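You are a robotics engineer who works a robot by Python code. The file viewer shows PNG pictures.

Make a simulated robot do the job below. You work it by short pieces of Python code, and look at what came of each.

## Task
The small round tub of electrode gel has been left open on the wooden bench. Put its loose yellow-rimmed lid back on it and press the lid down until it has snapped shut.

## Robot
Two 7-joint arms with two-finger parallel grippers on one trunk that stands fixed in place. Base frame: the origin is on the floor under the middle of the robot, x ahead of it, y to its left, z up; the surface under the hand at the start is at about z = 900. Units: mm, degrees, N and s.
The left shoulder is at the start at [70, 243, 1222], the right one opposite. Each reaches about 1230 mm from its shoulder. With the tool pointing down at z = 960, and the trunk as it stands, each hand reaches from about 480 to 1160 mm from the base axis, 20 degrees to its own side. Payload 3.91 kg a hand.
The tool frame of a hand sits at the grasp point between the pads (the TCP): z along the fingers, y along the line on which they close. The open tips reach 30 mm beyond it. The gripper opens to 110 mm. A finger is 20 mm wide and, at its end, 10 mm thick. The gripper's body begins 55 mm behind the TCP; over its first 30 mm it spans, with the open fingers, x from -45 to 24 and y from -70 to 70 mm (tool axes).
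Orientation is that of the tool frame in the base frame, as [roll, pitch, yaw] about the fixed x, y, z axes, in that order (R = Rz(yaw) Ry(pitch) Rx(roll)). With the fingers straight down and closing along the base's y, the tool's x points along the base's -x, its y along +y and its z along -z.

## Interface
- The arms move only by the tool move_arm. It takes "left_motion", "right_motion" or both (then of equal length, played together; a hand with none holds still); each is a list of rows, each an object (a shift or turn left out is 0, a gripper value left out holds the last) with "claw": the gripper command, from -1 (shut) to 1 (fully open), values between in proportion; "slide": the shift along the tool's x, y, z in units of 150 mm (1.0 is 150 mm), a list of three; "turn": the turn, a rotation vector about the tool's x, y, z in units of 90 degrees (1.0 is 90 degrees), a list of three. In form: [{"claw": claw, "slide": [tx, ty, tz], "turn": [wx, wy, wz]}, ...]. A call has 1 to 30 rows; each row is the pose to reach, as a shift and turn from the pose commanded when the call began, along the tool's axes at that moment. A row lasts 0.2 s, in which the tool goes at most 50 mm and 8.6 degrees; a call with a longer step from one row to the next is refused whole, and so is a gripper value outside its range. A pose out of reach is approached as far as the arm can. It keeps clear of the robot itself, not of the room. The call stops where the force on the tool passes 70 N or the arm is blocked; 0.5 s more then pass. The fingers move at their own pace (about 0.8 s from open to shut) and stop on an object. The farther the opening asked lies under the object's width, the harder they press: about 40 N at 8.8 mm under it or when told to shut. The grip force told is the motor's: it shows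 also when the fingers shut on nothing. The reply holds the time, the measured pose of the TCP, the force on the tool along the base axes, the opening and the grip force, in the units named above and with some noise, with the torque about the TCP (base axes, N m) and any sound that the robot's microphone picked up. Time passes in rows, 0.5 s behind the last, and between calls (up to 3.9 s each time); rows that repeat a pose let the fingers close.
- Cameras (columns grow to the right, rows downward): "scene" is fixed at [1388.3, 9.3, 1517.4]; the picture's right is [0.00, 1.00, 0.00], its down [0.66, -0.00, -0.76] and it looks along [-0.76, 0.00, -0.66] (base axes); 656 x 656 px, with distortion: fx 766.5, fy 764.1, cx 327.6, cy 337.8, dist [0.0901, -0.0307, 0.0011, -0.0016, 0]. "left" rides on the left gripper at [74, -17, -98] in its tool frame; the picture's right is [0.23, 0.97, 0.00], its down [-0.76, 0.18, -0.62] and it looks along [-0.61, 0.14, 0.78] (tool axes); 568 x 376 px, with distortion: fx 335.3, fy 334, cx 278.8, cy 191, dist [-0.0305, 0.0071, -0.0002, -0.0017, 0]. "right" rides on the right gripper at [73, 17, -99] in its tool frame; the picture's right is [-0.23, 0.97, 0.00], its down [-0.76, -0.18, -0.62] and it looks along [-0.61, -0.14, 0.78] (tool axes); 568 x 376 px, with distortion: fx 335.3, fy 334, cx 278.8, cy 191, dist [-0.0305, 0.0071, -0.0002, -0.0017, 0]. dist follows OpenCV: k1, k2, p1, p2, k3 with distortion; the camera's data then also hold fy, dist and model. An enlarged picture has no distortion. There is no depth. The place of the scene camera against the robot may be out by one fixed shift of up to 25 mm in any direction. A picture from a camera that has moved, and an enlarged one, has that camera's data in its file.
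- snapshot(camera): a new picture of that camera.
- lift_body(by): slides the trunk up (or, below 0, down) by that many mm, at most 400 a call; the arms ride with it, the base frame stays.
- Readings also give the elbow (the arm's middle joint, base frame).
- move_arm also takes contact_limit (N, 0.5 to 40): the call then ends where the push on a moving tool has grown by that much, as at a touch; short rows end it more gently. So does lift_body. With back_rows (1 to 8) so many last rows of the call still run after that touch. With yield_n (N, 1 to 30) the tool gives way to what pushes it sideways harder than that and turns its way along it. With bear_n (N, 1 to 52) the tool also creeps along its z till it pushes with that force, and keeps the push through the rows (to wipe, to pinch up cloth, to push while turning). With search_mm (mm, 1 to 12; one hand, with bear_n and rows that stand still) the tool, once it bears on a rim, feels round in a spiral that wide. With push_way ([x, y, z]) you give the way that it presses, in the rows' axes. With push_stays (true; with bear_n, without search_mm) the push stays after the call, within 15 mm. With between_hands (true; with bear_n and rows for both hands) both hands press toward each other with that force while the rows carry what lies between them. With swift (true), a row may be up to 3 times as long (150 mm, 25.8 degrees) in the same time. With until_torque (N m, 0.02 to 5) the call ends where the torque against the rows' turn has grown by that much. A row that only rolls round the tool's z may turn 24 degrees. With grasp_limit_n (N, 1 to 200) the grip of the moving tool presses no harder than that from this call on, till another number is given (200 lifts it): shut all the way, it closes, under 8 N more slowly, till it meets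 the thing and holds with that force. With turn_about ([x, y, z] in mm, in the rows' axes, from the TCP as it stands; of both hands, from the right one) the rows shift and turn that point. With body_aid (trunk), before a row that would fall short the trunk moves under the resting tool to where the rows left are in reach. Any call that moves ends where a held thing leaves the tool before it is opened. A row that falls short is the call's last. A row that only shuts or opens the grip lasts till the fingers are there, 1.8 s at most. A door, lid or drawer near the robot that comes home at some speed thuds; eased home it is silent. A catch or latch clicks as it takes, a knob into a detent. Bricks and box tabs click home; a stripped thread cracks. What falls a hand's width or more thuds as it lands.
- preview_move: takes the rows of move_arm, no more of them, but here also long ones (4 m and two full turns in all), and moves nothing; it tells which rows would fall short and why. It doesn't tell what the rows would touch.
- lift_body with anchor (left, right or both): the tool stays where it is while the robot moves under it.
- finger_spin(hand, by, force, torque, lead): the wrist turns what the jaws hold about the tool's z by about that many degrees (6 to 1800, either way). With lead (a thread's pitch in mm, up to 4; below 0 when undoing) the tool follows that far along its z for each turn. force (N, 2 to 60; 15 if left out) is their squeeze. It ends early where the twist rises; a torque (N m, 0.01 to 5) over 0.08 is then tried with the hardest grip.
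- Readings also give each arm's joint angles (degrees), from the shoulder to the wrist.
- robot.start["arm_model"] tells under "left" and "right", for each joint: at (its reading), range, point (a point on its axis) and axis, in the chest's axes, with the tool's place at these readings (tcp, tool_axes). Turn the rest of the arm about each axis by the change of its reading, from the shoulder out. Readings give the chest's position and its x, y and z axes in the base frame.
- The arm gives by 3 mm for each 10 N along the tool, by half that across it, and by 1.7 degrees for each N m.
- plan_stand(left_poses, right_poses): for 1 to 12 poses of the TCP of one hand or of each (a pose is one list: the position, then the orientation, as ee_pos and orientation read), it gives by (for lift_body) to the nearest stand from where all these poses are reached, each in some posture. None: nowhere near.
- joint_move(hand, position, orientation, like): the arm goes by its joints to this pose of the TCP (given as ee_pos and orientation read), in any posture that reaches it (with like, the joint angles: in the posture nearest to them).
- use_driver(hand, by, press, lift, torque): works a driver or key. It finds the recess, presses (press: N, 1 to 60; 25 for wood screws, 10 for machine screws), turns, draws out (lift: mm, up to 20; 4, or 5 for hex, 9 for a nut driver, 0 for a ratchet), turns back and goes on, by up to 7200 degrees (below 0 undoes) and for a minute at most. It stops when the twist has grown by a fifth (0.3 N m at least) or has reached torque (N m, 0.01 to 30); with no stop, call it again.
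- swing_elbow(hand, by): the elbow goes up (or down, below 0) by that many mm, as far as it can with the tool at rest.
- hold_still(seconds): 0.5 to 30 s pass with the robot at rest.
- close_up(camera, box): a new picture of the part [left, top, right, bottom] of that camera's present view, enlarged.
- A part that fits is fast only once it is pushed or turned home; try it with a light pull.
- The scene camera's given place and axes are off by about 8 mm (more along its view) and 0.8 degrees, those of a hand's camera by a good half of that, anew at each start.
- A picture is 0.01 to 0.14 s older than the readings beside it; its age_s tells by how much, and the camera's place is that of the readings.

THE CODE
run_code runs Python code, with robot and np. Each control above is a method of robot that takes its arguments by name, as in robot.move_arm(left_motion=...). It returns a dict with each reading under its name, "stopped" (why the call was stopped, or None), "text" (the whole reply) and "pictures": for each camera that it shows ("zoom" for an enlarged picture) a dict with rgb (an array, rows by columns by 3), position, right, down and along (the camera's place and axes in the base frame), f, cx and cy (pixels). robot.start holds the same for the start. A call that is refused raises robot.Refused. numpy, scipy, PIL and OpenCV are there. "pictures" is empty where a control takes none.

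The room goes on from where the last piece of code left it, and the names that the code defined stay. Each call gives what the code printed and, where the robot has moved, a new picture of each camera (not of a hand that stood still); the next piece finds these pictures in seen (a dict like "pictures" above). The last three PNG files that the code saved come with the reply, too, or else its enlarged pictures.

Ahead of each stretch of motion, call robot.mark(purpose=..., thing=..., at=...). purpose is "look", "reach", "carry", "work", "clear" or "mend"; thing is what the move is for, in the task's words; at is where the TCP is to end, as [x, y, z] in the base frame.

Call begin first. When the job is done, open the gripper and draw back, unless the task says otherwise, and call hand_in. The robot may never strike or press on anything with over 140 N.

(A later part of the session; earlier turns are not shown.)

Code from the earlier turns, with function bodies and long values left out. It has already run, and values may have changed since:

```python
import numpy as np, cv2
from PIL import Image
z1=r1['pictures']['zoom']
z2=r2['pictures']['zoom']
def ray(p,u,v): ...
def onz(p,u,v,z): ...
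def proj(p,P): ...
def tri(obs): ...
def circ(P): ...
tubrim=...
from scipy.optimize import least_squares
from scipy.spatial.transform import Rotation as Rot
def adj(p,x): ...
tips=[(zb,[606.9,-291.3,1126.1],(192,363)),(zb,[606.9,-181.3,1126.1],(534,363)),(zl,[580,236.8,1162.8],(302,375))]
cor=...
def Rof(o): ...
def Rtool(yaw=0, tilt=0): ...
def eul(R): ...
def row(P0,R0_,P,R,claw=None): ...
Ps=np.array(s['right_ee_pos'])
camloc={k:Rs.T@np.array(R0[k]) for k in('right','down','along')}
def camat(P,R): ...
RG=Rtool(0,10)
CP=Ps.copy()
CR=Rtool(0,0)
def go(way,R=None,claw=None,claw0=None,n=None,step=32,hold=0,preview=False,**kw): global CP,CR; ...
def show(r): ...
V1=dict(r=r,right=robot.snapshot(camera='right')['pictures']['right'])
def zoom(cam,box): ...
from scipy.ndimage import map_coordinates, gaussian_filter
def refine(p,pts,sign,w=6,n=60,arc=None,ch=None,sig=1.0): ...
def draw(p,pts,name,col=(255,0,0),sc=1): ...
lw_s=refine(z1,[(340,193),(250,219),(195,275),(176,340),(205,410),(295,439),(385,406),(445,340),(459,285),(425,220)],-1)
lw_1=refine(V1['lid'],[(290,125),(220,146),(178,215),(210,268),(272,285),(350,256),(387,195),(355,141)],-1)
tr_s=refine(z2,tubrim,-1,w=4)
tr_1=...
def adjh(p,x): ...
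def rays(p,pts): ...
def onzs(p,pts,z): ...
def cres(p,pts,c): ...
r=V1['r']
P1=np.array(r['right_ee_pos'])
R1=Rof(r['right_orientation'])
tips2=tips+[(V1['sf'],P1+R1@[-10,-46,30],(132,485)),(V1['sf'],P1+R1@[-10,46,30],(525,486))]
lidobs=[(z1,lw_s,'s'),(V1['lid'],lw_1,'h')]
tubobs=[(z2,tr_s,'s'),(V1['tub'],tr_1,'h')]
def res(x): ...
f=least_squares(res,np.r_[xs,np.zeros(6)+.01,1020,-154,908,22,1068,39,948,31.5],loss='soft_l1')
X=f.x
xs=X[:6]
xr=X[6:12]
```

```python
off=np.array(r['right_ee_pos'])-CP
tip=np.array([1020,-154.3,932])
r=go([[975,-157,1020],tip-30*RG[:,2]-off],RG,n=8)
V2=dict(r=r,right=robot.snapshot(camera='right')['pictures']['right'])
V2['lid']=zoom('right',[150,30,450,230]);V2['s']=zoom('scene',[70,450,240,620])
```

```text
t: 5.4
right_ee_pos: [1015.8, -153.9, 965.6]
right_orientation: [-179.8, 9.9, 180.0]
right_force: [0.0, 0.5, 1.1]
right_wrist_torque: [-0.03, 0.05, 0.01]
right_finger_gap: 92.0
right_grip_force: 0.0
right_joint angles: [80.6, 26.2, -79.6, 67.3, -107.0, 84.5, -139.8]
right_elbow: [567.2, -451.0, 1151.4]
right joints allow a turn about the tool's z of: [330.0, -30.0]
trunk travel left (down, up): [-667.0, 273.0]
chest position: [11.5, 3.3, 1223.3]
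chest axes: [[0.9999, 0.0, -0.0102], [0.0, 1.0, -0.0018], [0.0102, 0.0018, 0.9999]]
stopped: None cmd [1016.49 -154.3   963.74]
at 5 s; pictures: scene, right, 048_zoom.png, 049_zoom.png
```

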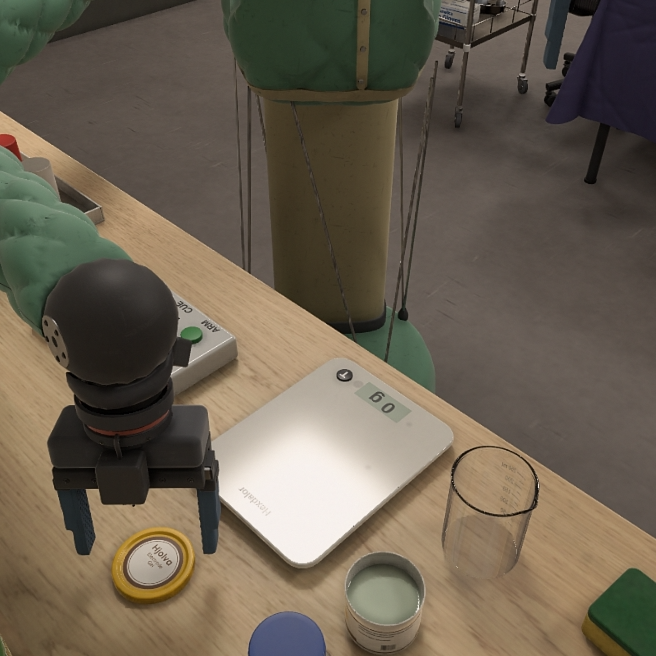

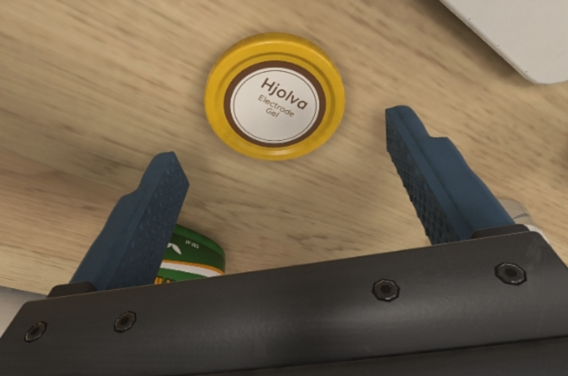

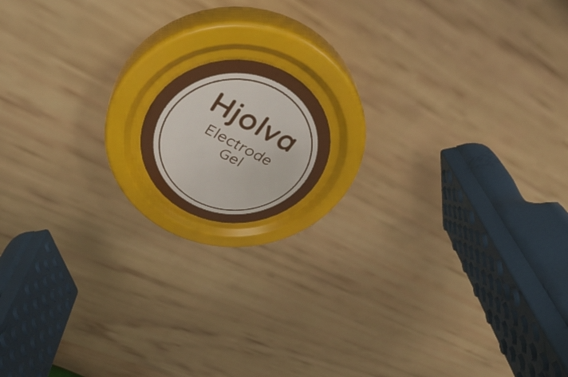

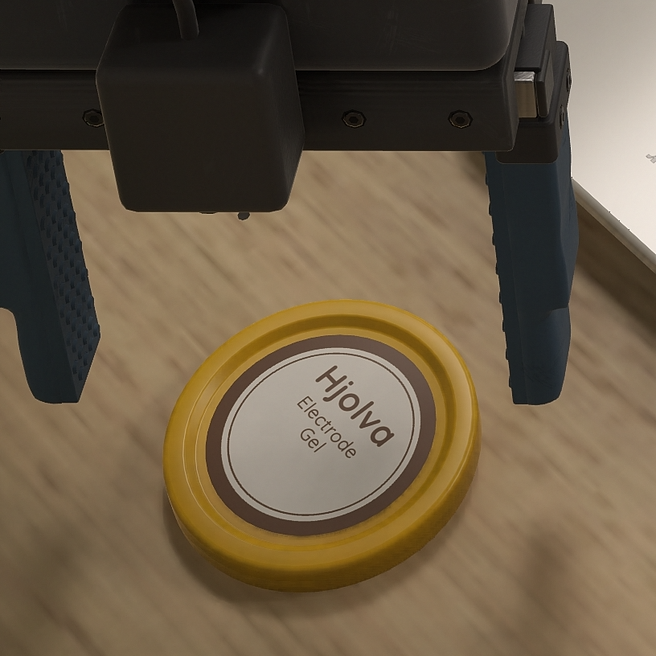

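```python
r=V2['r'];P2=np.array(r['right_ee_pos']);R2=Rof(r['right_orientation'])
def ring(c,n=24,a0=0,a1=360):
    t=np.radians(np.linspace(a0,a1,n,endpoint=False));return np.c_[c[0]+c[3]*np.cos(t),c[1]+c[3]*np.sin(t),np.full(n,c[2])]
lw_2=refine(V2['lid'],[(235,73),(180,92),(153,145),(180,197),(235,215),(295,193),(317,145),(292,93)],-1)
draw(V2['lid'],lw_2,'a.png',sc=2)
for V in (V1,V2):
    rr=V['r'];Rr=Rof(rr['right_orientation'])
    for k in('right','lid'):print(Rr.T@(V[k]['position']-np.array(rr['right_ee_pos'])),V[k]['position'],V[k]['along']*100)
tips3=tips2+[(V2['s'],P2+R2@[-10,-46,30],(78,403)),(V2['s'],P2+R2@[-10,46,30],(514,404))]
htips=[(V2['lid'],P2+R2@[10,-46,30],(49,230)),(V2['lid'],P2+R2@[-10,-46,30],(77,291)),(V2['lid'],P2+R2@[10,46,30],(441,150)),(V2['lid'],P2+R2@[-10,46,30],(443,225))]
for p,P,uv in htips: print(uv,proj(p,P),proj(adjh(p,xr),P))
lidobs=[(z1,lw_s,'s'),(V1['lid'],lw_1,'h'),(V2['lid'],lw_2,'h')]
def res(x,wh=1):
    xs,xr=x[:6],x[6:12];r=[]
    for p,P,uv in tips3: r+=list((proj(adj(p,xs),P)[0]-uv)/p['f']*750/1.0)
    for p,P,uv in htips: r+=list((proj(adjh(p,xr),P)[0]-uv)/p['f']*150/0.7*wh)
    for c_ in cor:
        X,e=tri([(adj(c_[0][0],xs),)+c_[0][1:],(adjh(c_[1][0],xr),)+c_[1][1:]]);r.append(e[0]/0.7)
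    for obs,c in ((lidobs,x[12:16]),(tubobs,x[16:20])):
        for p,pts,k in obs: r+=list(cres(adj(p,xs) if k=='s' else adjh(p,xr),pts,c)/1.5)
    r+=list(xs[:3]/15)+list(xs[3:]/0.6)+list(xr[:3]/3)+list(xr[3:]/0.35)
    return np.array(r)
for wh in (0,1):
    f=least_squares(res,X,loss='soft_l1',args=(wh,));X=f.x;xs=X[:6];xr=X[6:12]
    print(X[:6],X[6:12],X[12:16],X[16:20]);print(f.fun[:32])
    print(np.sqrt(np.diag(np.linalg.inv(f.jac.T@f.jac))))
for obs,c in ((lidobs,X[12:16]),(tubobs,X[16:20])):
    for p,pts,k in obs: print(k,circ(onzs(adj(p,xs) if k=='s' else adjh(p,xr),pts,c[2])))
c=X[12:16]
pts=np.vstack([proj(adj(z1,xs),ring([c[0],c[1],c[2]+dz,rr],72)) for dz,rr in((-9,33.7),(1,33.5))])
draw(z1,pts,'b.png',sc=1.5)
pts=np.vstack([proj(adjh(V1['lid'],xr),ring([c[0],c[1],c[2]+dz,rr],72)) for dz,rr in((-9,33.7),(1,33.5))])
draw(V1['lid'],pts,'c.png',sc=2)
```

```text
[  73.02   14.75 -101.62] [ 798.9 -149.9 1160.3] [ 73.2  -14.51 -66.56]
[  73.02   14.75 -101.62] [ 798.9 -149.9 1160.3] [ 73.2  -14.51 -66.56]
[ 74.35  15.26 -98.1 ] [ 925.7 -138.3 1049.4] [ 73.25 -14.53 -66.5 ]
[ 74.35  15.26 -98.1 ] [ 925.7 -138.3 1049.4] [ 73.25 -14.53 -66.5 ]
(49, 230) [[ 54.58 219.23]] [[ 38.99 225.88]]
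(77, 291) [[ 86.5  284.56]] [[ 72.13 291.51]]
(441, 150) [[448.26 135.87]] [[435.   143.99]]
(443, 225) [[450.5  213.92]] [[438.44 222.5 ]]
[  3.99 -18.23 -24.82   0.25  -0.33   0.11] [ 1.95 -1.38  0.38  0.76 -0.24 -0.15] [1017.84 -155.29  906.67   21.91] [1067.6    39.02  948.85   31.58]
[ 0.24 -0.31 -0.98 -0.02 -0.26 -0.28  1.4   0.21  0.3   0.39  0.18  0.01
 -0.68  0.04  0.    0.    0.    0.    0.    0.    0.    0.    0.6   0.2
  0.75  0.09  0.64  0.19  0.04  0.23  0.77  0.25]
[1.53 2.15 3.34 0.17 0.24 0.09 1.43 2.83 1.55 0.16 0.14 0.29 1.98 0.93
 2.89 0.19 1.79 0.79 2.93 0.21]
[  3.75 -17.99 -24.05   0.25  -0.38   0.13] [ 2.46 -0.73  0.29  0.72 -0.25 -0.27] [1018.34 -155.06  907.35   21.9 ] [1067.78   39.25  949.24   31.56]
[ 0.25 -0.35 -1.   -0.03 -0.31 -0.23  1.38  0.3   0.21  0.51  0.15 -0.03
 -0.8   0.04 -0.51 -0.26  0.93  1.18 -0.19 -0.73  0.19  0.21  0.66  0.19
  0.73  0.12  0.63  0.18  0.04  0.15  0.75  0.16]
[1.5  2.09 3.04 0.17 0.22 0.09 0.5  0.57 0.94 0.14 0.11 0.27 0.46 0.4
 0.69 0.14 0.72 0.67 1.02 0.17]
s (array([1018.31, -154.93]), np.float64(21.974065499415158), np.float64(0.05034057636360699))
h (array([1018.41, -155.23]), np.float64(21.962383331417158), np.float64(0.047763267680444914))
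h (array([1018.3 , -155.02]), np.float64(21.765398413206082), np.float64(0.03114016773216918))
s (array([1067.82,   39.17]), np.float64(31.551305903158134), np.float64(0.16749886422421906))
h (array([1067.74,   39.34]), np.float64(31.58887897892079), np.float64(0.18125955349312242))
at 5 s; pictures: a.png, b.png, c.png
```

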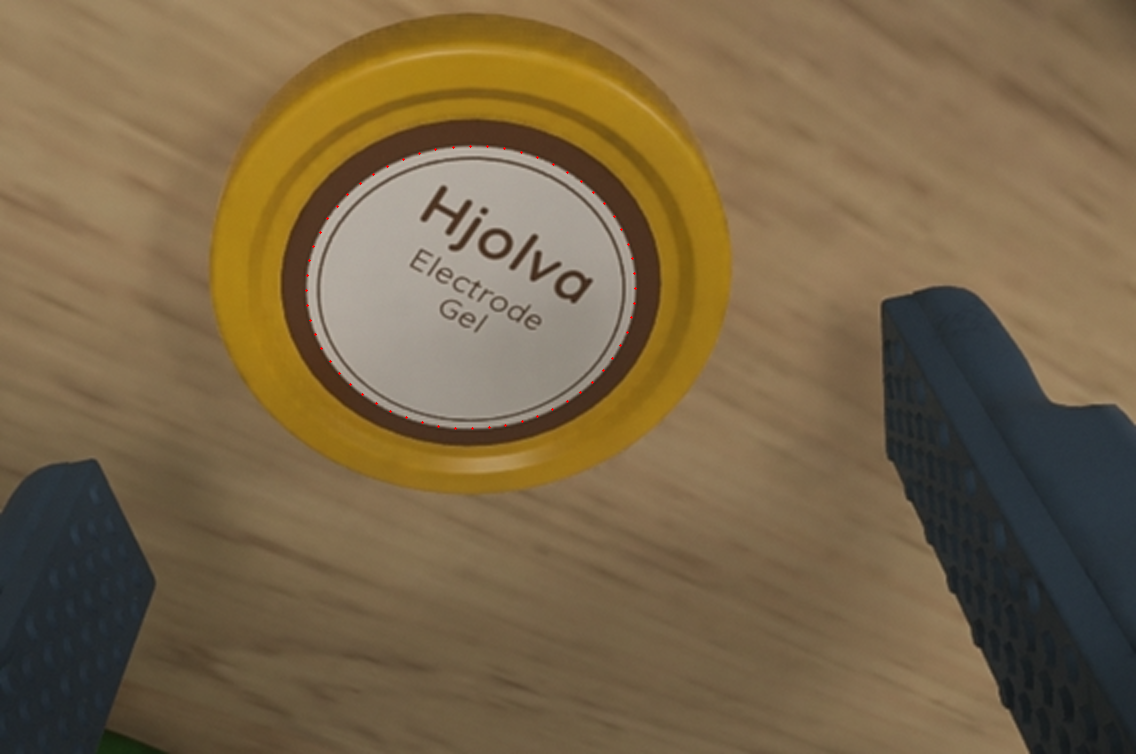

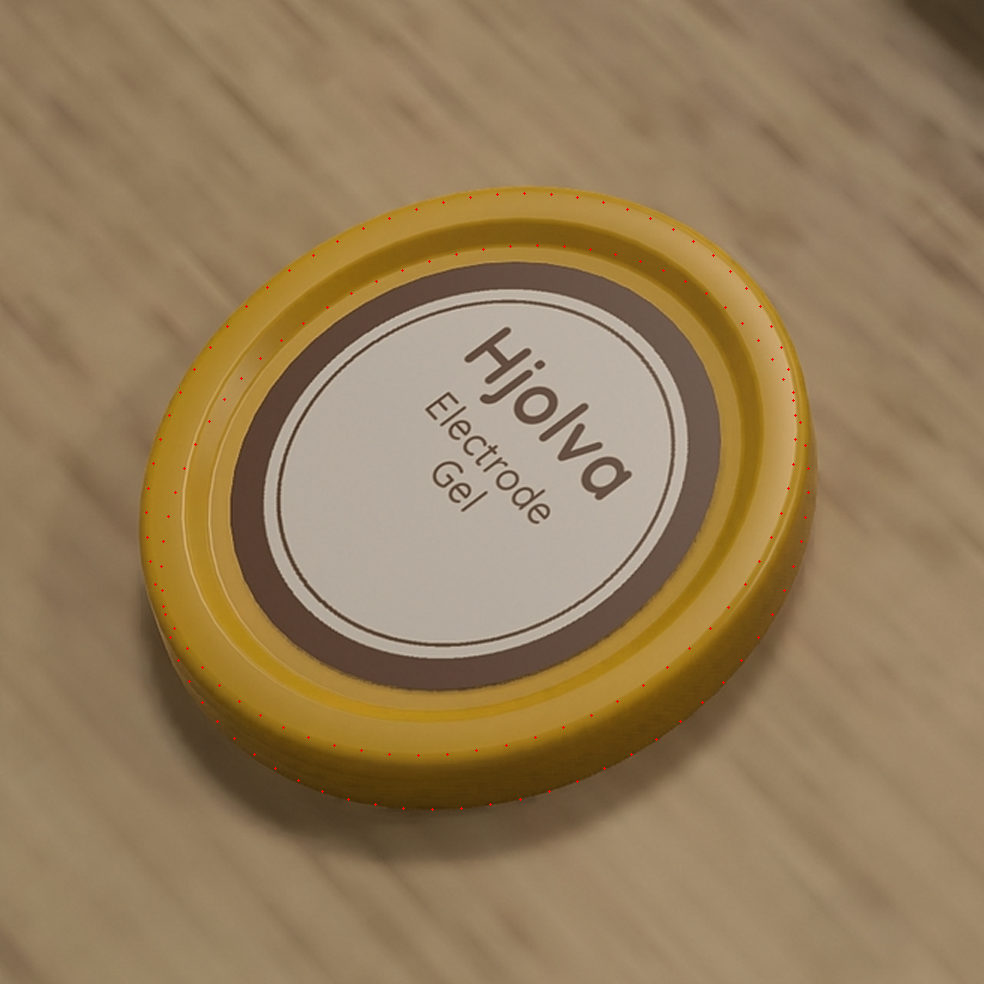

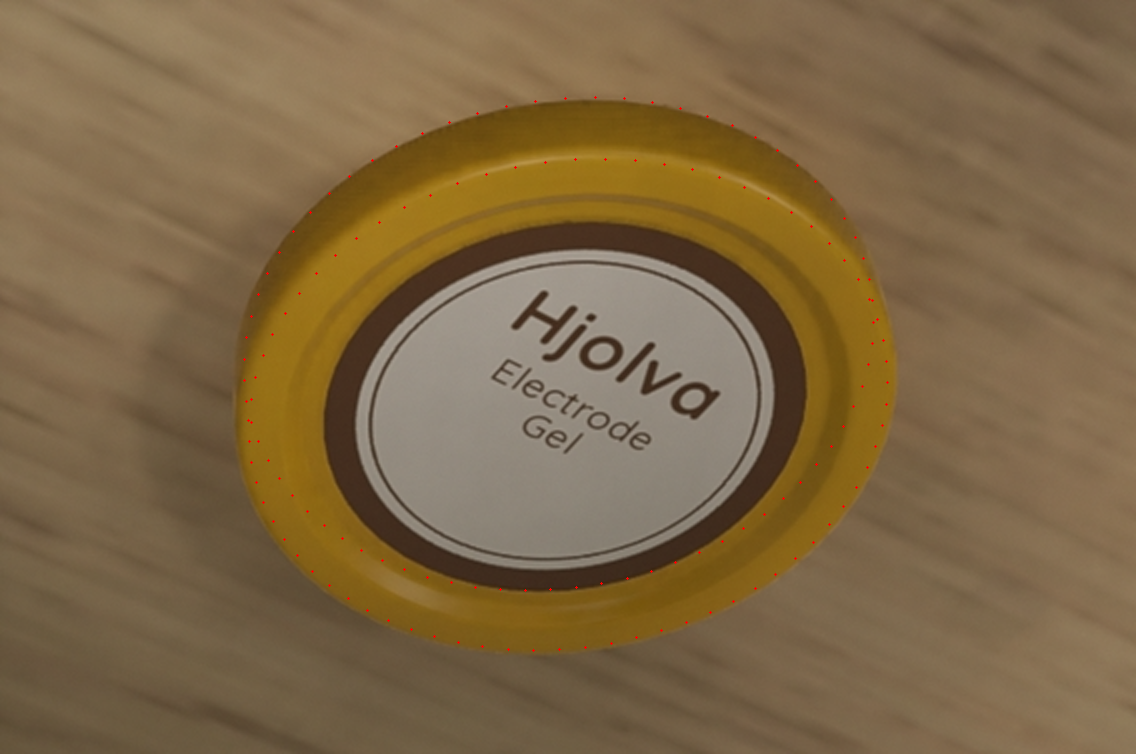

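```python
sn=robot.snapshot(camera='right');print(sn.keys(),sn['text'])
Bl=np.array([camloc['right'],camloc['down'],camloc['along']]).T
def tcp_of(p):
    B=np.array([p['right'],p['down'],p['along']]).T;Rm=Rot.from_matrix(B@np.linalg.inv(Bl)).as_matrix()
    return np.array(p['position'])-Rm@camloc['position'],Rm
P1,R1=tcp_of(V1['lid']);P2,R2=tcp_of(V2['lid']);print(P1,eul(R1),P2,eul(R2),tcp_of(sn['pictures']['right'])[0])
for V in (V1,V2):
    rr=V['r'];print(rr['right_ee_pos'],tcp_of(rr['pictures']['right'])[0] if rr['pictures'] else None)
tips3=tips+[(V1['sf'],P1+R1@[-10,-46,30],(132,485)),(V1['sf'],P1+R1@[-10,46,30],(525,486)),(V2['s'],P2+R2@[-10,-46,30],(78,403)),(V2['s'],P2+R2@[-10,46,30],(514,404))]
htips=[(V2['lid'],P2+R2@[10,-46,30],(49,230)),(V2['lid'],P2+R2@[-10,-46,30],(77,291)),(V2['lid'],P2+R2@[10,46,30],(441,150)),(V2['lid'],P2+R2@[-10,46,30],(443,227))]
for wh in (0,1):
    f=least_squares(res,X,loss='soft_l1',args=(wh,));X=f.x;xs=X[:6];xr=X[6:12]
    print(X[:6],X[6:12],X[12:16],X[16:20]);print(f.fun[:32])
for obs,c in ((lidobs,X[12:16]),(tubobs,X[16:20])):
    for p,pts,k in obs: print(k,circ(onzs(adj(p,xs) if k=='s' else adjh(p,xr),pts,c[2])))
```

```text
dict_keys(['stopped', 'text', 'taken', 'pictures']) taken
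[ 889.88 -166.26 1076.93] [np.float64(-179.8685217127182), np.float64(9.868337124755525), np.float64(179.9131204549342)] [1016.75 -154.69  966.11] [np.float64(-179.86914393442774), np.float64(9.919682857791535), np.float64(179.89761573444648)] [1016.75 -154.69  966.11]
[888.3, -165.0, 1072.8] None
[1015.8, -153.9, 965.6] None
[  2.05 -19.29 -17.54   0.28  -0.81   0.07] [ 1.03  0.36 -0.64  0.78 -0.22 -0.26] [1018.67 -156.46  907.55   22.01] [1068.16   38.77  949.78   31.69]
[ 0.82 -0.21 -0.51  0.1  -0.33 -0.11  0.32 -0.73 -0.71 -0.55  1.15  0.72
 -0.35  0.79  0.    0.    0.    0.    0.    0.    0.    0.    0.55  0.01
  0.86  0.02  0.45  0.    0.04  0.2   0.59  0.15]
[  2.18 -19.39 -18.05   0.31  -0.77   0.07] [ 1.73  0.39  0.07  0.69 -0.21 -0.41] [1019.04 -155.97  908.13   21.94] [1068.1    38.95  949.78   31.64]
[ 0.71 -0.32 -0.6   0.04 -0.38  0.05  0.07 -0.89 -0.91 -0.67  0.77  0.67
 -0.65  0.78  0.02 -0.54  1.26  0.85 -0.16 -0.23  0.09 -0.14  0.62  0.
  0.85  0.02  0.47  0.04  0.09  0.05  0.67  0.18]
s (array([1019.03, -155.99]), np.float64(22.01815956579217), np.float64(0.028973673129887436))
h (array([1019.13, -156.  ]), np.float64(21.98857538080779), np.float64(0.04033647861757959))
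h (array([1018.93, -155.93]), np.float64(21.80605701048901), np.float64(0.026070680683769835))
s (array([1068.1 ,   38.93]), np.float64(31.6794977274894), np.float64(0.1361754247085025))
h (array([1068.1 ,   38.95]), np.float64(31.61060088805784), np.float64(0.1610658858422972))
at 5 s; pictures: none, as the robot has not moved
```

```python
off=P2-CP;print(off)
tip=np.array([1019.6,-156,902.8])
tgt=tip-30*R2[:,2]
robot.mark(purpose='reach',thing='yellow-rimmed lid',at=[float(v) for v in tgt])
r=go(tgt-off,n=7,contact_limit=4)
V3=dict(r=r,lid=zoom('right',[120,40,450,260]),s=zoom('scene',[60,470,240,650]))
P3,R3=tcp_of(V3['lid']);print(P3,P3+30*R3[:,2])
```

```text
[ 0.26 -0.39  2.37]
t: 7.8
right_ee_pos: [1013.2, -157.9, 931.3]
right_orientation: [-179.8, 9.9, 180.0]
right_force: [-0.3, 0.6, 0.3]
right_wrist_torque: [-0.02, -0.05, -0.03]
right_finger_gap: 92.0
right_grip_force: 0.0
right_joint angles: [78.8, 26.5, -80.3, 67.2, -107.8, 82.4, -139.7]
right_elbow: [567.2, -450.6, 1132.6]
right joints allow a turn about the tool's z of: [330.0, -30.0]
trunk travel left (down, up): [-668.0, 272.0]
chest position: [11.5, 3.3, 1223.2]
chest axes: [[0.9999, 0.0, -0.0102], [0.0, 1.0, -0.0018], [0.0102, 0.0018, 0.9999]]
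stopped in row 7 (right hand): the force on the tool changed by as much as was asked; the commanded pose now lies on the row's line, as far along as the tool got
stopped: stopped in row 7 (right hand): the force on the tool changed by as much as was asked; the commanded pose now lies on the row's line, as far along as the tool got cmd [1013.2 -157.9  931.3]
[1014.33 -158.46  934.87] [1019.45 -158.54  905.31]
at 8 s; pictures: scene, right, 053_zoom.png, 054_zoom.png
```

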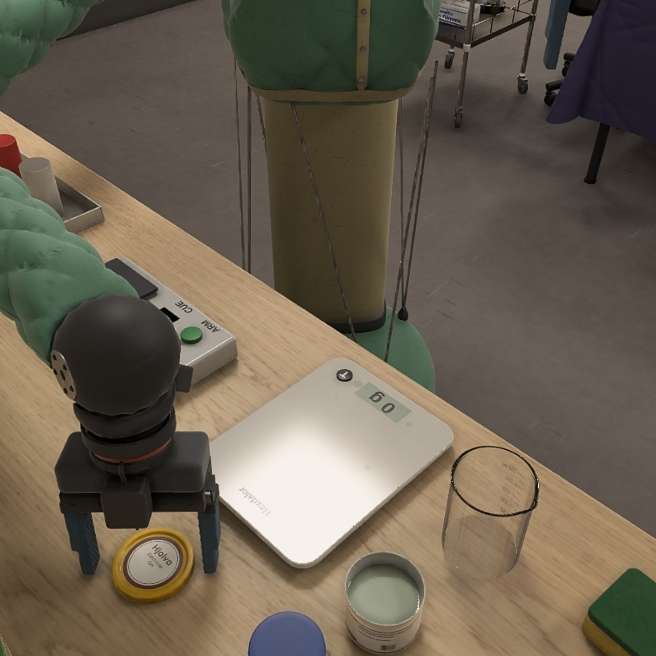

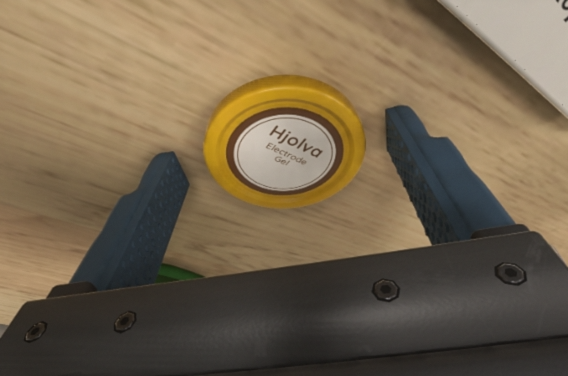

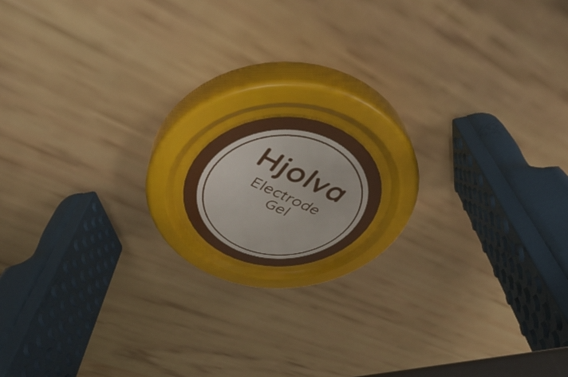

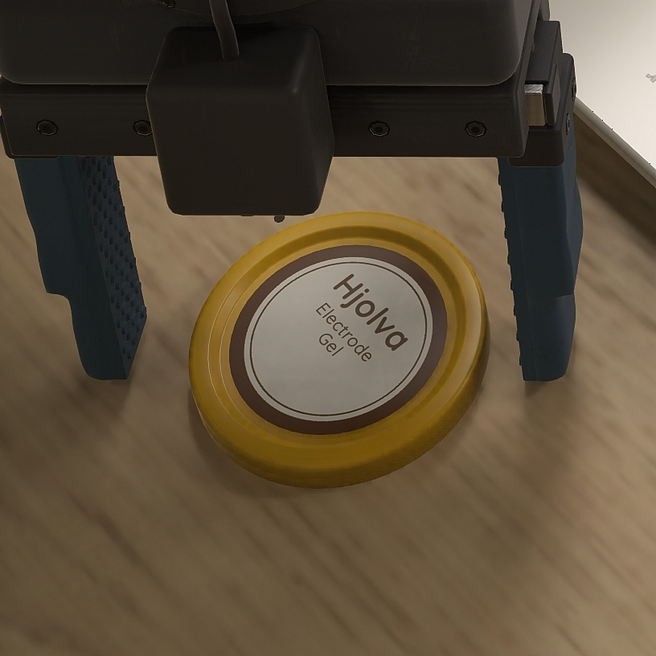

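```python
lw_3=refine(V3['lid'],[(282,129),(225,148),(197,195),(225,243),(282,259),(340,240),(367,192),(340,147)],-1)
for z in (906,908,910,912): print(z,circ(onzs(adjh(V3['lid'],xr),lw_3,z)))
for k in ('right',): print(tcp_of(seen[k])[0],seen[k]['age_s'],V3['lid']['age_s'],V3['s']['age_s'])
for P in (P3,np.array(r['right_ee_pos'])):
    print(proj(adj(V3['s'],xs),[P+R3@[-10,-46,30],P+R3@[-10,46,30]]),'seen (127,379),(524,381)')
print(proj(adj(V2['s'],xs),[P2+R2@[-10,-46,30],P2+R2@[-10,46,30]]),'seen (78,403),(514,404)')
print(r['pictures'].keys(), r.keys())
```

```text
906 (array([1023.15, -157.35]), np.float64(22.670878791696264), np.float64(0.04022161026188937))
908 (array([1021.4 , -157.05]), np.float64(22.268222352048948), np.float64(0.039507236084723354))
910 (array([1019.64, -156.75]), np.float64(21.865565912481273), np.float64(0.03879286190754006))
912 (array([1017.88, -156.45]), np.float64(21.462909472903487), np.float64(0.03807848773034468))
[1014.33 -158.46  934.87] 0.018 0.018 0.078
[[124.08 377.45]
 [517.3  378.55]] seen (127,379),(524,381)
[[130.46 381.44]
 [521.76 382.53]] seen (127,379),(524,381)
[[ 81.09 405.68]
 [511.4  407.12]] seen (78,403),(514,404)
dict_keys([]) dict_keys(['stopped', 'text', 't', 'left_ee_pos', 'left_orientation', 'left_force', 'left_wrist_torque', 'left_finger_gap', 'left_grip_force', 'left_joint angles', 'left_elbow', 'right_ee_pos', 'right_orientation', 'right_force', 'right_wrist_torque', 'right_finger_gap', 'right_grip_force', 'right_joint angles', 'right_elbow', "right joints allow a turn about the tool's z of", 'trunk travel left (down, up)', 'chest position', 'chest axes', 'stopped in row 7 (right hand)', 'pictures'])
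at 8 s; pictures: none, as the robot has not moved
```

```python
CP=tgt-off+[0,0,0.7];CR=RG.copy()
r=robot.move_arm(right_motion=[{'claw':-1.0}],grasp_limit_n=30);show(r)
V4=dict(r=r,lid=zoom('right',[120,40,450,260]),s=zoom('scene',[60,470,240,650]))
P4,R4=tcp_of(V4['lid']);print(P4)
```

```text
t: 8.9
right_ee_pos: [1013.3, -157.6, 931.2]
right_orientation: [-179.9, 10.1, -179.9]
right_force: [0.7, -0.7, 2.2]
right_mean force: [0.3, 0.16, 0.53]
right_wrist_torque: [-0.04, 0.03, 0.02]
right_finger_gap: 71.2
right_grip_force: 27.1
right_joint angles: [78.8, 26.5, -80.3, 67.4, -108.0, 82.3, -139.6]
right_elbow: [563.7, -450.0, 1132.0]
right joints allow a turn about the tool's z of: [330.0, -30.0]
trunk travel left (down, up): [-668.0, 272.0]
chest position: [11.5, 3.4, 1223.3]
chest axes: [[0.9999, -0.0001, -0.0102], [0.0001, 1.0, -0.0018], [0.0102, 0.0018, 0.9999]]
stopped: None cmd [1014.17 -155.54  930.68]
[1014.48 -157.96  932.74]
at 9 s; pictures: scene, right, 057_zoom.png, 058_zoom.png
```

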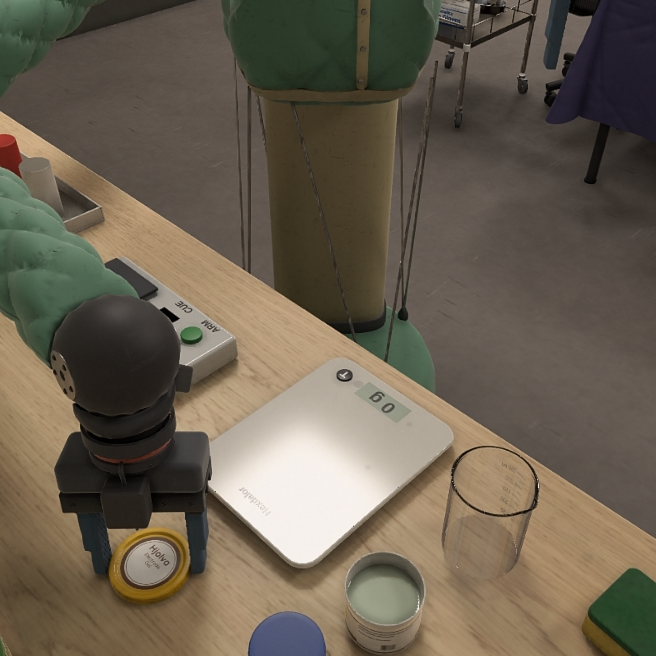

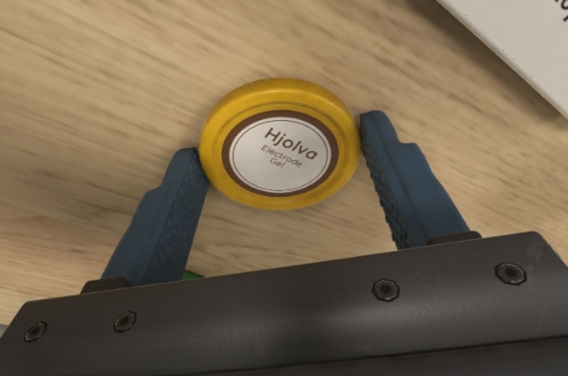

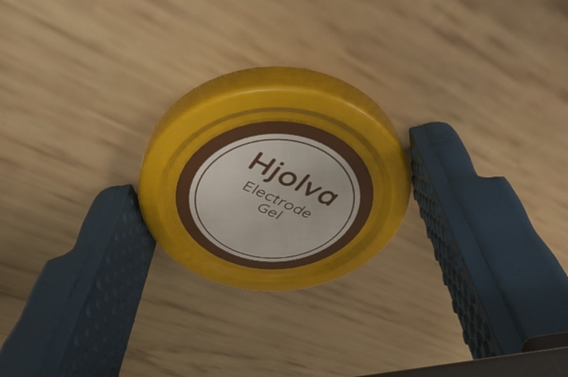

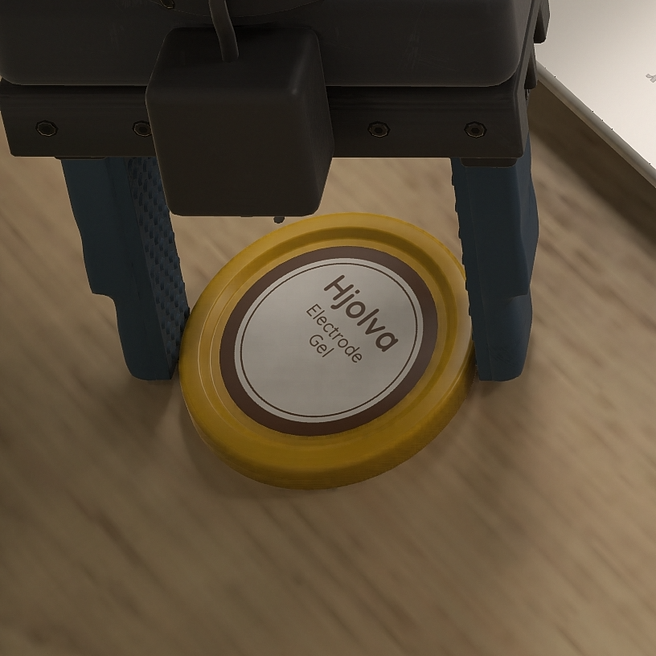

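```python
def crop(p,box,sc,pts=()):
    im=cv2.resize(p['rgb'][box[1]:box[3],box[0]:box[2]].copy(),None,fx=sc,fy=sc,interpolation=cv2.INTER_CUBIC)
    for P,col in pts:
        for u,v in P: cv2.circle(im,(int((u+.5-box[0])*sc),int((v+.5-box[1])*sc)),1,col,-1)
    return im
ims=[]
for V in (V1,V2):
    p=adjh(V['right'],xr)
    ims.append(crop(p,[368,130,568,270],4,[(proj(p,ring([1159,-30,900,35],40)),(255,0,0)),(proj(p,ring([1128,-33,900,41],40)),(0,255,0))]))
Image.fromarray(np.vstack(ims)).save('a.png')
zj=zoom('scene',[220,536,360,656]);Image.fromarray(zj['rgb']).save('b.png')
lw_4=refine(V4['lid'],[(275,133),(218,152),(189,199),(217,247),(275,263),(333,244),(360,196),(333,151)],-1)
for z in (906,908,910): print(z,circ(onzs(adjh(V4['lid'],xr),lw_4,z)))
```

```text
906 (array([1022.34, -158.74]), np.float64(22.357647386935056), np.float64(0.05911322252734747))
908 (array([1020.55, -158.4 ]), np.float64(21.951188731453417), np.float64(0.05803855306266962))
910 (array([1018.76, -158.06]), np.float64(21.54473007599764), np.float64(0.056963883597990435))
at 9 s; pictures: a.png, b.png
```

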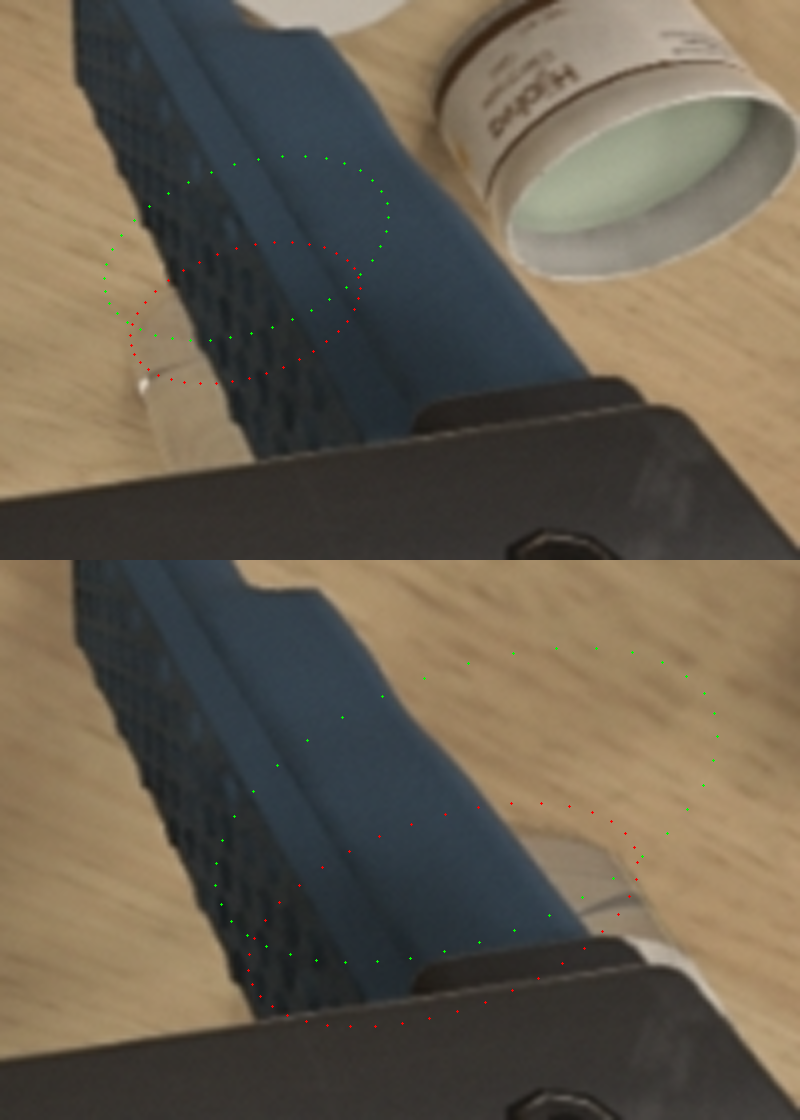

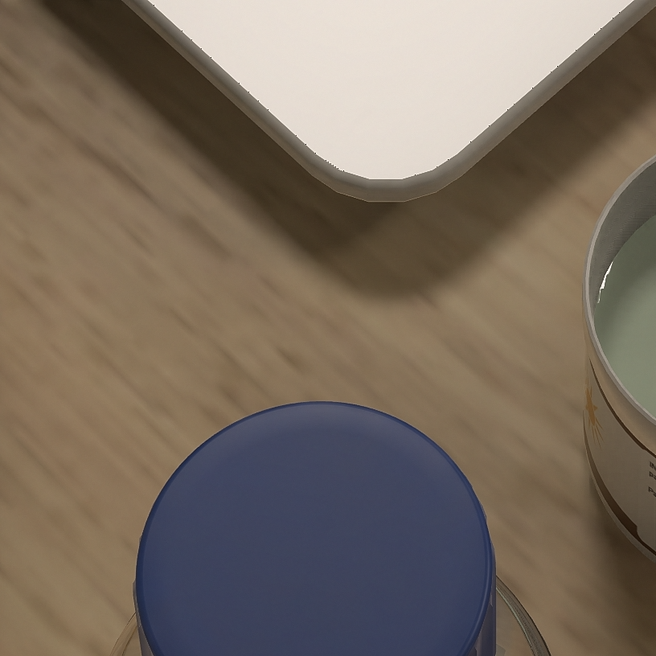

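```python
robot.mark(purpose='carry',thing='yellow-rimmed lid onto the gel tub',at=[1062,39,979])
C0=CP.copy()
way=[C0+[1,4,35],C0+[12,55,74],C0+[35,150,78],C0+[47.7,196,68]]
print(go(way,n=12,preview=True)['text'])
r=go(way,n=12,hold=2)
V5=dict(r=r,lid=zoom('right',[120,0,450,220]),s=zoom('scene',[300,486,470,656]))
P5,R5=tcp_of(V5['lid']);print(P5,eul(R5))
```

```text
every row is in reach
t: 11.8
right_ee_pos: [1060.5, 38.4, 1000.4]
right_orientation: [-179.8, 9.9, -180.0]
right_force: [-0.2, 0.1, 0.3]
right_mean force: [0.02, 0.14, 0.34]
right_wrist_torque: [0.02, 0.02, -0.01]
right_finger_gap: 71.2
right_grip_force: 27.2
right_joint angles: [85.0, 5.6, -81.0, 46.3, -106.2, 84.6, -139.7]
right_elbow: [609.5, -260.2, 1182.5]
right joints allow a turn about the tool's z of: [320.0, -30.0]
trunk travel left (down, up): [-668.0, 272.0]
chest position: [13.3, 4.5, 1222.3]
chest axes: [[0.9999, 0.0, -0.0107], [-0.0001, 1.0, -0.0033], [0.0107, 0.0033, 0.9999]]
stopped: None cmd [1061.87   40.46  998.68]
[1062.65   39.69 1002.57] [np.float64(-179.96600932308894), np.float64(9.911907201307779), np.float64(179.90179332483046)]
at 12 s; pictures: scene, right, 063_zoom.png, 064_zoom.png
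```

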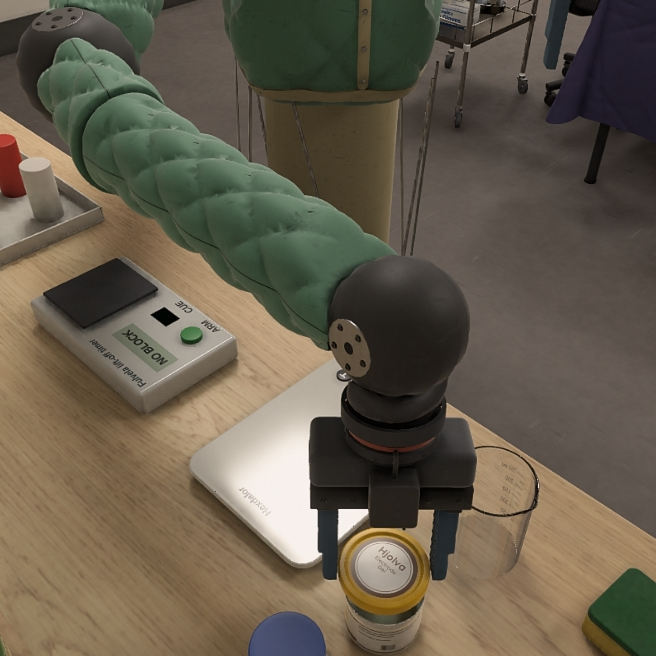

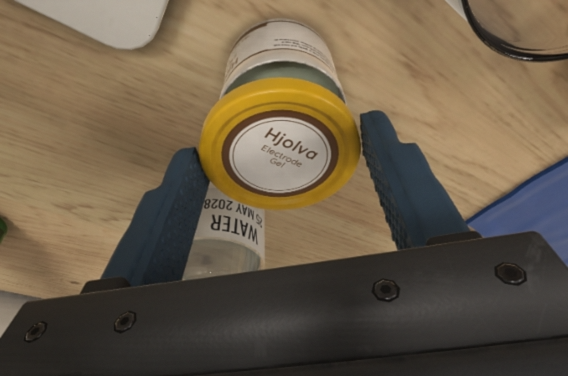

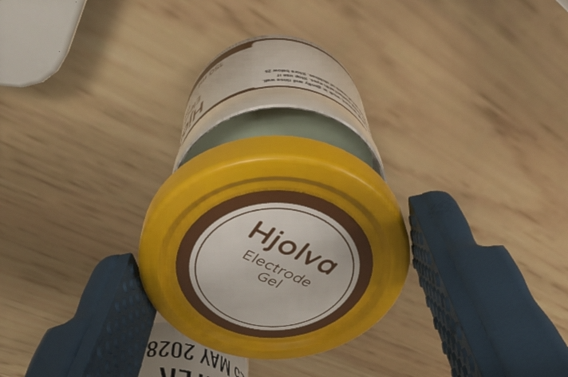

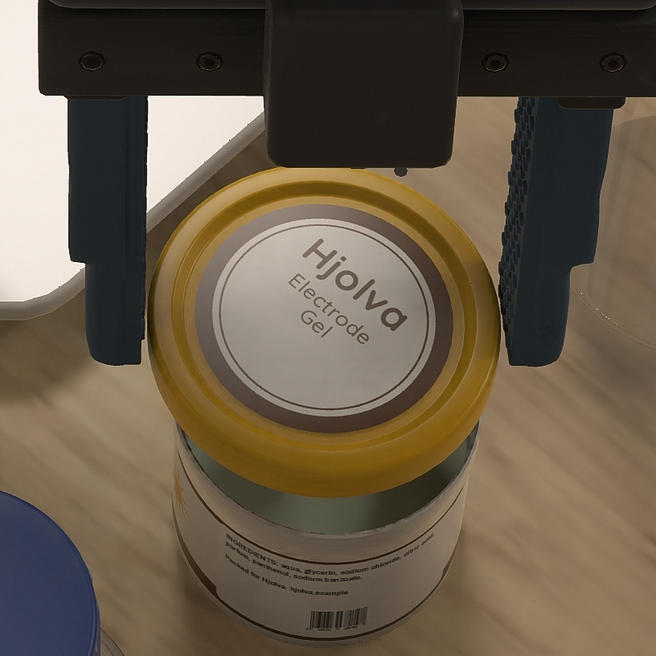

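```python
V5['rim']=zoom('right',[200,5,380,125])
lw_5=refine(V5['lid'],[(275,202),(218,221),(189,268),(217,316),(275,332),(333,313),(360,265),(333,220)],-1)
lw_5s=refine(V5['s'],[(325,218),(250,243),(213,318),(250,390),(325,416),(400,389),(436,315),(400,243)],-1)
T=X[16:20].copy()
ph=adjh(V5['rim'],xr)
pr=proj(ph,ring(T,90))
draw(V5['rim'],pr,'a.png',sc=2);draw(V5['s'],lw_5s,'b.png')
for z in (974,976,978,980): print(z,circ(onzs(adjh(V5['lid'],xr),lw_5,z)),circ(onzs(adj(V5['s'],xs),lw_5s,z)))
def circ3res(p,pts,c,tilt,rad):
    n=np.array([np.tan(np.radians(tilt[0])),np.tan(np.radians(tilt[1])),1]);o,d=rays(p,pts)
    Q=o+d*(((c-o)@n)/(d@n))[:,None];return np.linalg.norm(Q-c,axis=1)-rad
def fit3(p,pts,c0,rad=21.95):
    f=least_squares(lambda x:circ3res(p,pts,x[:3],x[3:5],rad),np.r_[c0,0.1,0.1],loss='soft_l1',f_scale=0.1);return f.x,f.fun.std()
print('bench',fit3(adj(z1,xs),lw_s,[1019,-156,908]),fit3(adjh(V3['lid'],xr),lw_3,[1019,-156,908]),fit3(adjh(V4['lid'],xr),lw_4,[1019,-156,908]))
print('now',fit3(adj(V5['s'],xs),lw_5s,[1068,39,977]),fit3(adjh(V5['lid'],xr),lw_5,[1068,39,977]))
```

```text
974 (array([1072.01,   38.61]), np.float64(22.6845760216619), np.float64(0.06646517529551264)) (array([1065.38,   37.06]), np.float64(22.212031319745172), np.float64(0.05142388379375213))
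976 (array([1070.23,   38.95]), np.float64(22.280256151943448), np.float64(0.06528052934961559)) (array([1066.61,   36.88]), np.float64(22.127470400599716), np.float64(0.05122811372588568))
978 (array([1068.45,   39.29]), np.float64(21.87593628216255), np.float64(0.06409588340371956)) (array([1067.85,   36.7 ]), np.float64(22.04290948147966), np.float64(0.051032343658024094))
980 (array([1066.67,   39.62]), np.float64(21.471616412500452), np.float64(0.06291123745785412)) (array([1069.09,   36.52]), np.float64(21.958348562347595), np.float64(0.05083657359015476))
bench (array([1020.19, -155.54,  909.98,    0.1 ,   -0.28]), np.float64(0.010957729022547727)) (array([1019.81, -156.78,  909.82,    0.27,   -0.12]), np.float64(0.016281077405557835)) (array([1020.56, -158.43,  907.98,   -0.11,   -0.44]), np.float64(0.016869761169317897))
now (array([1069.04,   36.52,  979.91,    0.  ,   -0.57]), np.float64(0.014425250199548604)) (array([1068.64,   39.22,  977.79,    0.09,   -0.5 ]), np.float64(0.017721273235045784))
at 12 s; pictures: a.png, b.png
```

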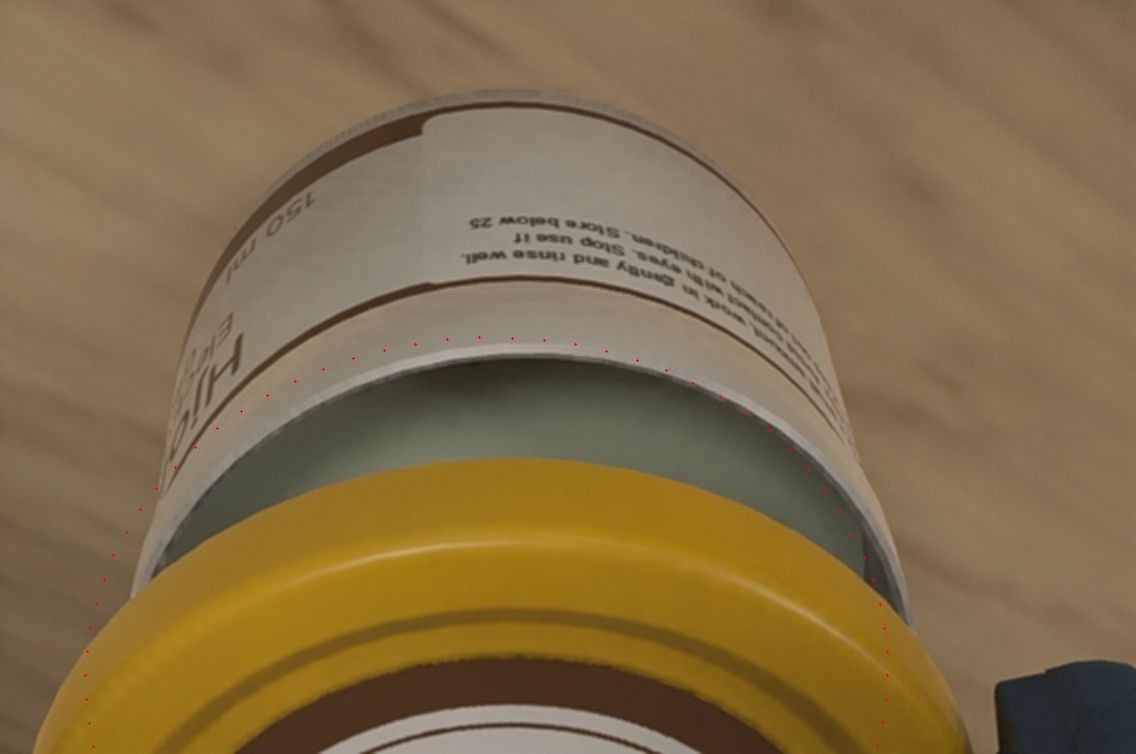

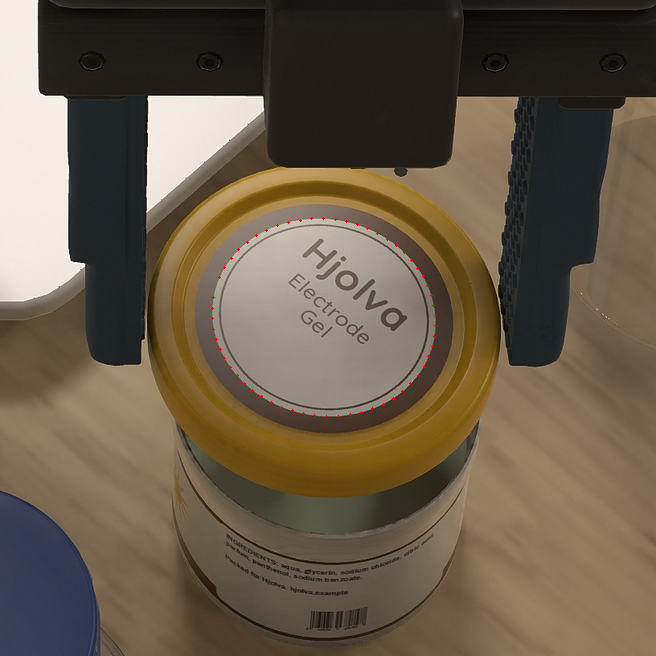

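```python
# inner edge of the rim in both cameras
inn=np.array([(152,578),(185,523),(240,462),(320,404),(420,367),(520,357),(620,371),(720,402),(800,456),(860,522),(897,590)])/2-0.25
g=gaussian_filter(V5['rim']['rgb'][...,2].astype(float),0.8)
tin_h=refine(V5['rim'],proj(ph,ring([1068.8,41.3,949.8,30.7],24)),+1,w=5,n=160,arc=lambda q:q[1]<280)
tin_s=refine(z2,proj(adj(z2,xs),ring([T[0],T[1],T[2],30.7],24)),+1,w=4,n=90)
print('scene inner',circ(onzs(adj(z2,xs),tin_s,T[2])))
rin=circ(onzs(adj(z2,xs),tin_s,T[2]))[1]
draw(V5['rim'],tin_h,'a.png',sc=2)
for h in (25,26,27,28,29,30):
    z=977.8-h
    f=least_squares(lambda x:cres(ph,tin_h,np.r_[x,z,rin]),[1068,40],loss='soft_l1',f_scale=0.1)
    cs=circ(onzs(adj(V5['s'],xs),lw_5s,T[2]+h))[0]
    print(h,'hand: tub-lid',f.x-[1068.64,39.22],round(f.fun.std(),3),'scene: tub-lid',T[:2]-cs)
```

```text
scene inner (array([1068.13,   38.83]), np.float64(30.66661533548467), np.float64(0.041367230179814786))
25 hand: tub-lid [-1.25  2.35] 0.044 scene: tub-lid [2.24 1.96]
26 hand: tub-lid [-0.8  2.3] 0.035 scene: tub-lid [1.62 2.05]
27 hand: tub-lid [-0.34  2.24] 0.062 scene: tub-lid [1.   2.14]
28 hand: tub-lid [0.11 2.17] 0.098 scene: tub-lid [0.38 2.23]
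29 hand: tub-lid [0.57 2.11] 0.137 scene: tub-lid [-0.24  2.32]
30 hand: tub-lid [1.04 2.04] 0.177 scene: tub-lid [-0.86  2.41]
at 12 s; pictures: a.png
```

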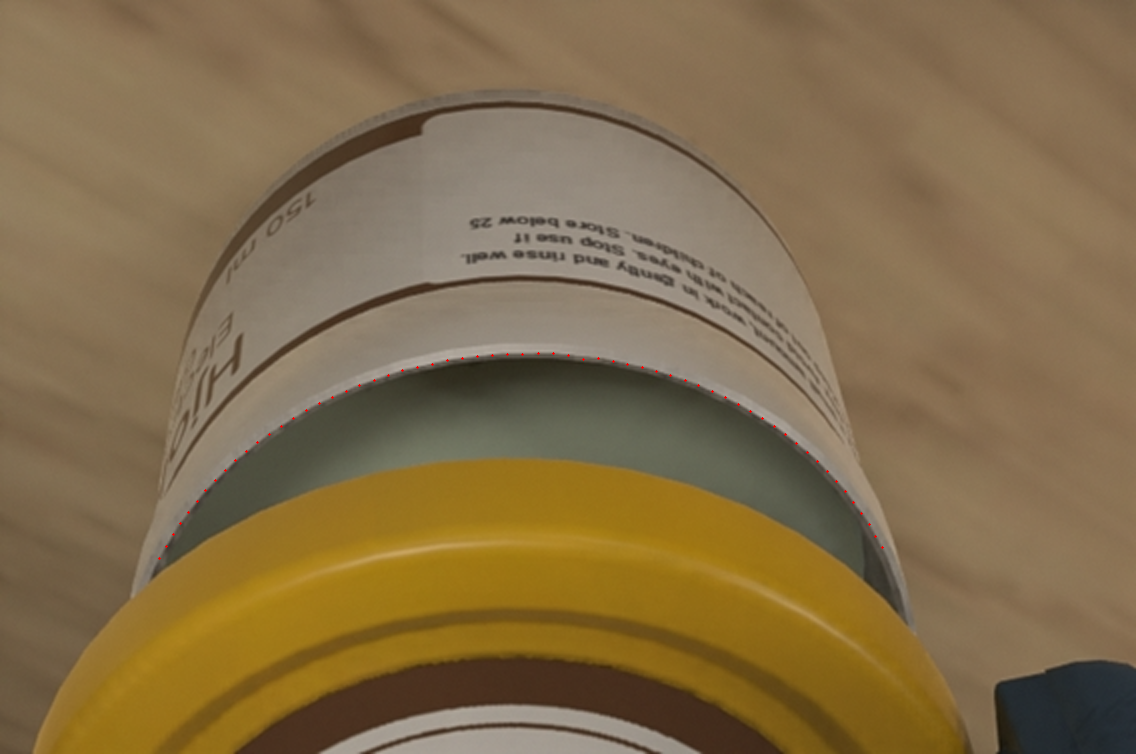

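```python
r=go(CP+[0.2,2.2,-16],n=4,hold=1)
def look():
    V=dict(lid=zoom('right',[120,0,450,220]),s=zoom('scene',[300,486,470,656]));return V
def lidscene(V,zg,cg=(1068.1,38.9)):
    p=adj(V['s'],xs);pts=proj(p,ring([cg[0],cg[1],zg,22.05],24))
    im=V['s']['rgb'].astype(int)
    m=((im[...,2]>100)&(abs(im[...,0]-im[...,2])<45)).astype(np.uint8)
    m=cv2.morphologyEx(m,cv2.MORPH_CLOSE,np.ones((7,7),np.uint8))
    n,l=cv2.connectedComponents(m);c=pts.mean(0).astype(int);k=l[c[1]+45,c[0]-20]
    ct=max(cv2.findContours((l==k).astype(np.uint8),cv2.RETR_EXTERNAL,cv2.CHAIN_APPROX_NONE)[0],key=len)[:,0]
    e=refine(V['s'],cv2.convexHull(ct)[:,0],-1,w=4);e=refine(V['s'],e,-1,w=3)
    return p,e
V6=look();V6['r']=r
p,e=lidscene(V6,962)
for z in (960,961,962,963,964): print(z,circ(onzs(p,e,z)))
P6,R6=tcp_of(V6['lid']);print(P6)
lw_6=refine(V6['lid'],lw_5,-1);print(fit3(adjh(V6['lid'],xr),lw_6,[1068,39,962]))
```

```text
t: 13.0
right_ee_pos: [1060.6, 42.2, 985.1]
right_orientation: [-179.7, 9.9, -180.0]
right_force: [0.7, 0.4, -0.4]
right_wrist_torque: [0.0, -0.04, 0.0]
right_finger_gap: 71.2
right_grip_force: 26.8
right_joint angles: [84.2, 5.1, -81.4, 45.6, -106.5, 83.7, -139.7]
right_elbow: [609.8, -253.5, 1172.9]
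right joints allow a turn about the tool's z of: [320.0, -30.0]
trunk travel left (down, up): [-668.0, 272.0]
chest position: [13.4, 4.7, 1222.3]
chest axes: [[0.9999, -0.0001, -0.0107], [0.0001, 1.0, -0.0035], [0.0107, 0.0035, 0.9999]]
stopped: None cmd [1062.07   42.66  982.68]
960 (array([1065.43,   39.61]), np.float64(23.262565781346986), np.float64(0.6575499317104319))
961 (array([1066.03,   39.52]), np.float64(23.219435023805737), np.float64(0.6563307787195536))
962 (array([1066.64,   39.43]), np.float64(23.1763042663322), np.float64(0.655111625728608))
963 (array([1067.24,   39.34]), np.float64(23.133173508816867), np.float64(0.6538924727377148))
964 (array([1067.84,   39.24]), np.float64(23.09004275134128), np.float64(0.652673319746816))
[1062.08   41.66  985.26]
(array([1068.05,   41.12,  960.5 ,    0.17,   -0.35]), np.float64(0.01721124041293982))
at 13 s; pictures: scene, right, 068_zoom.png, 069_zoom.png
```

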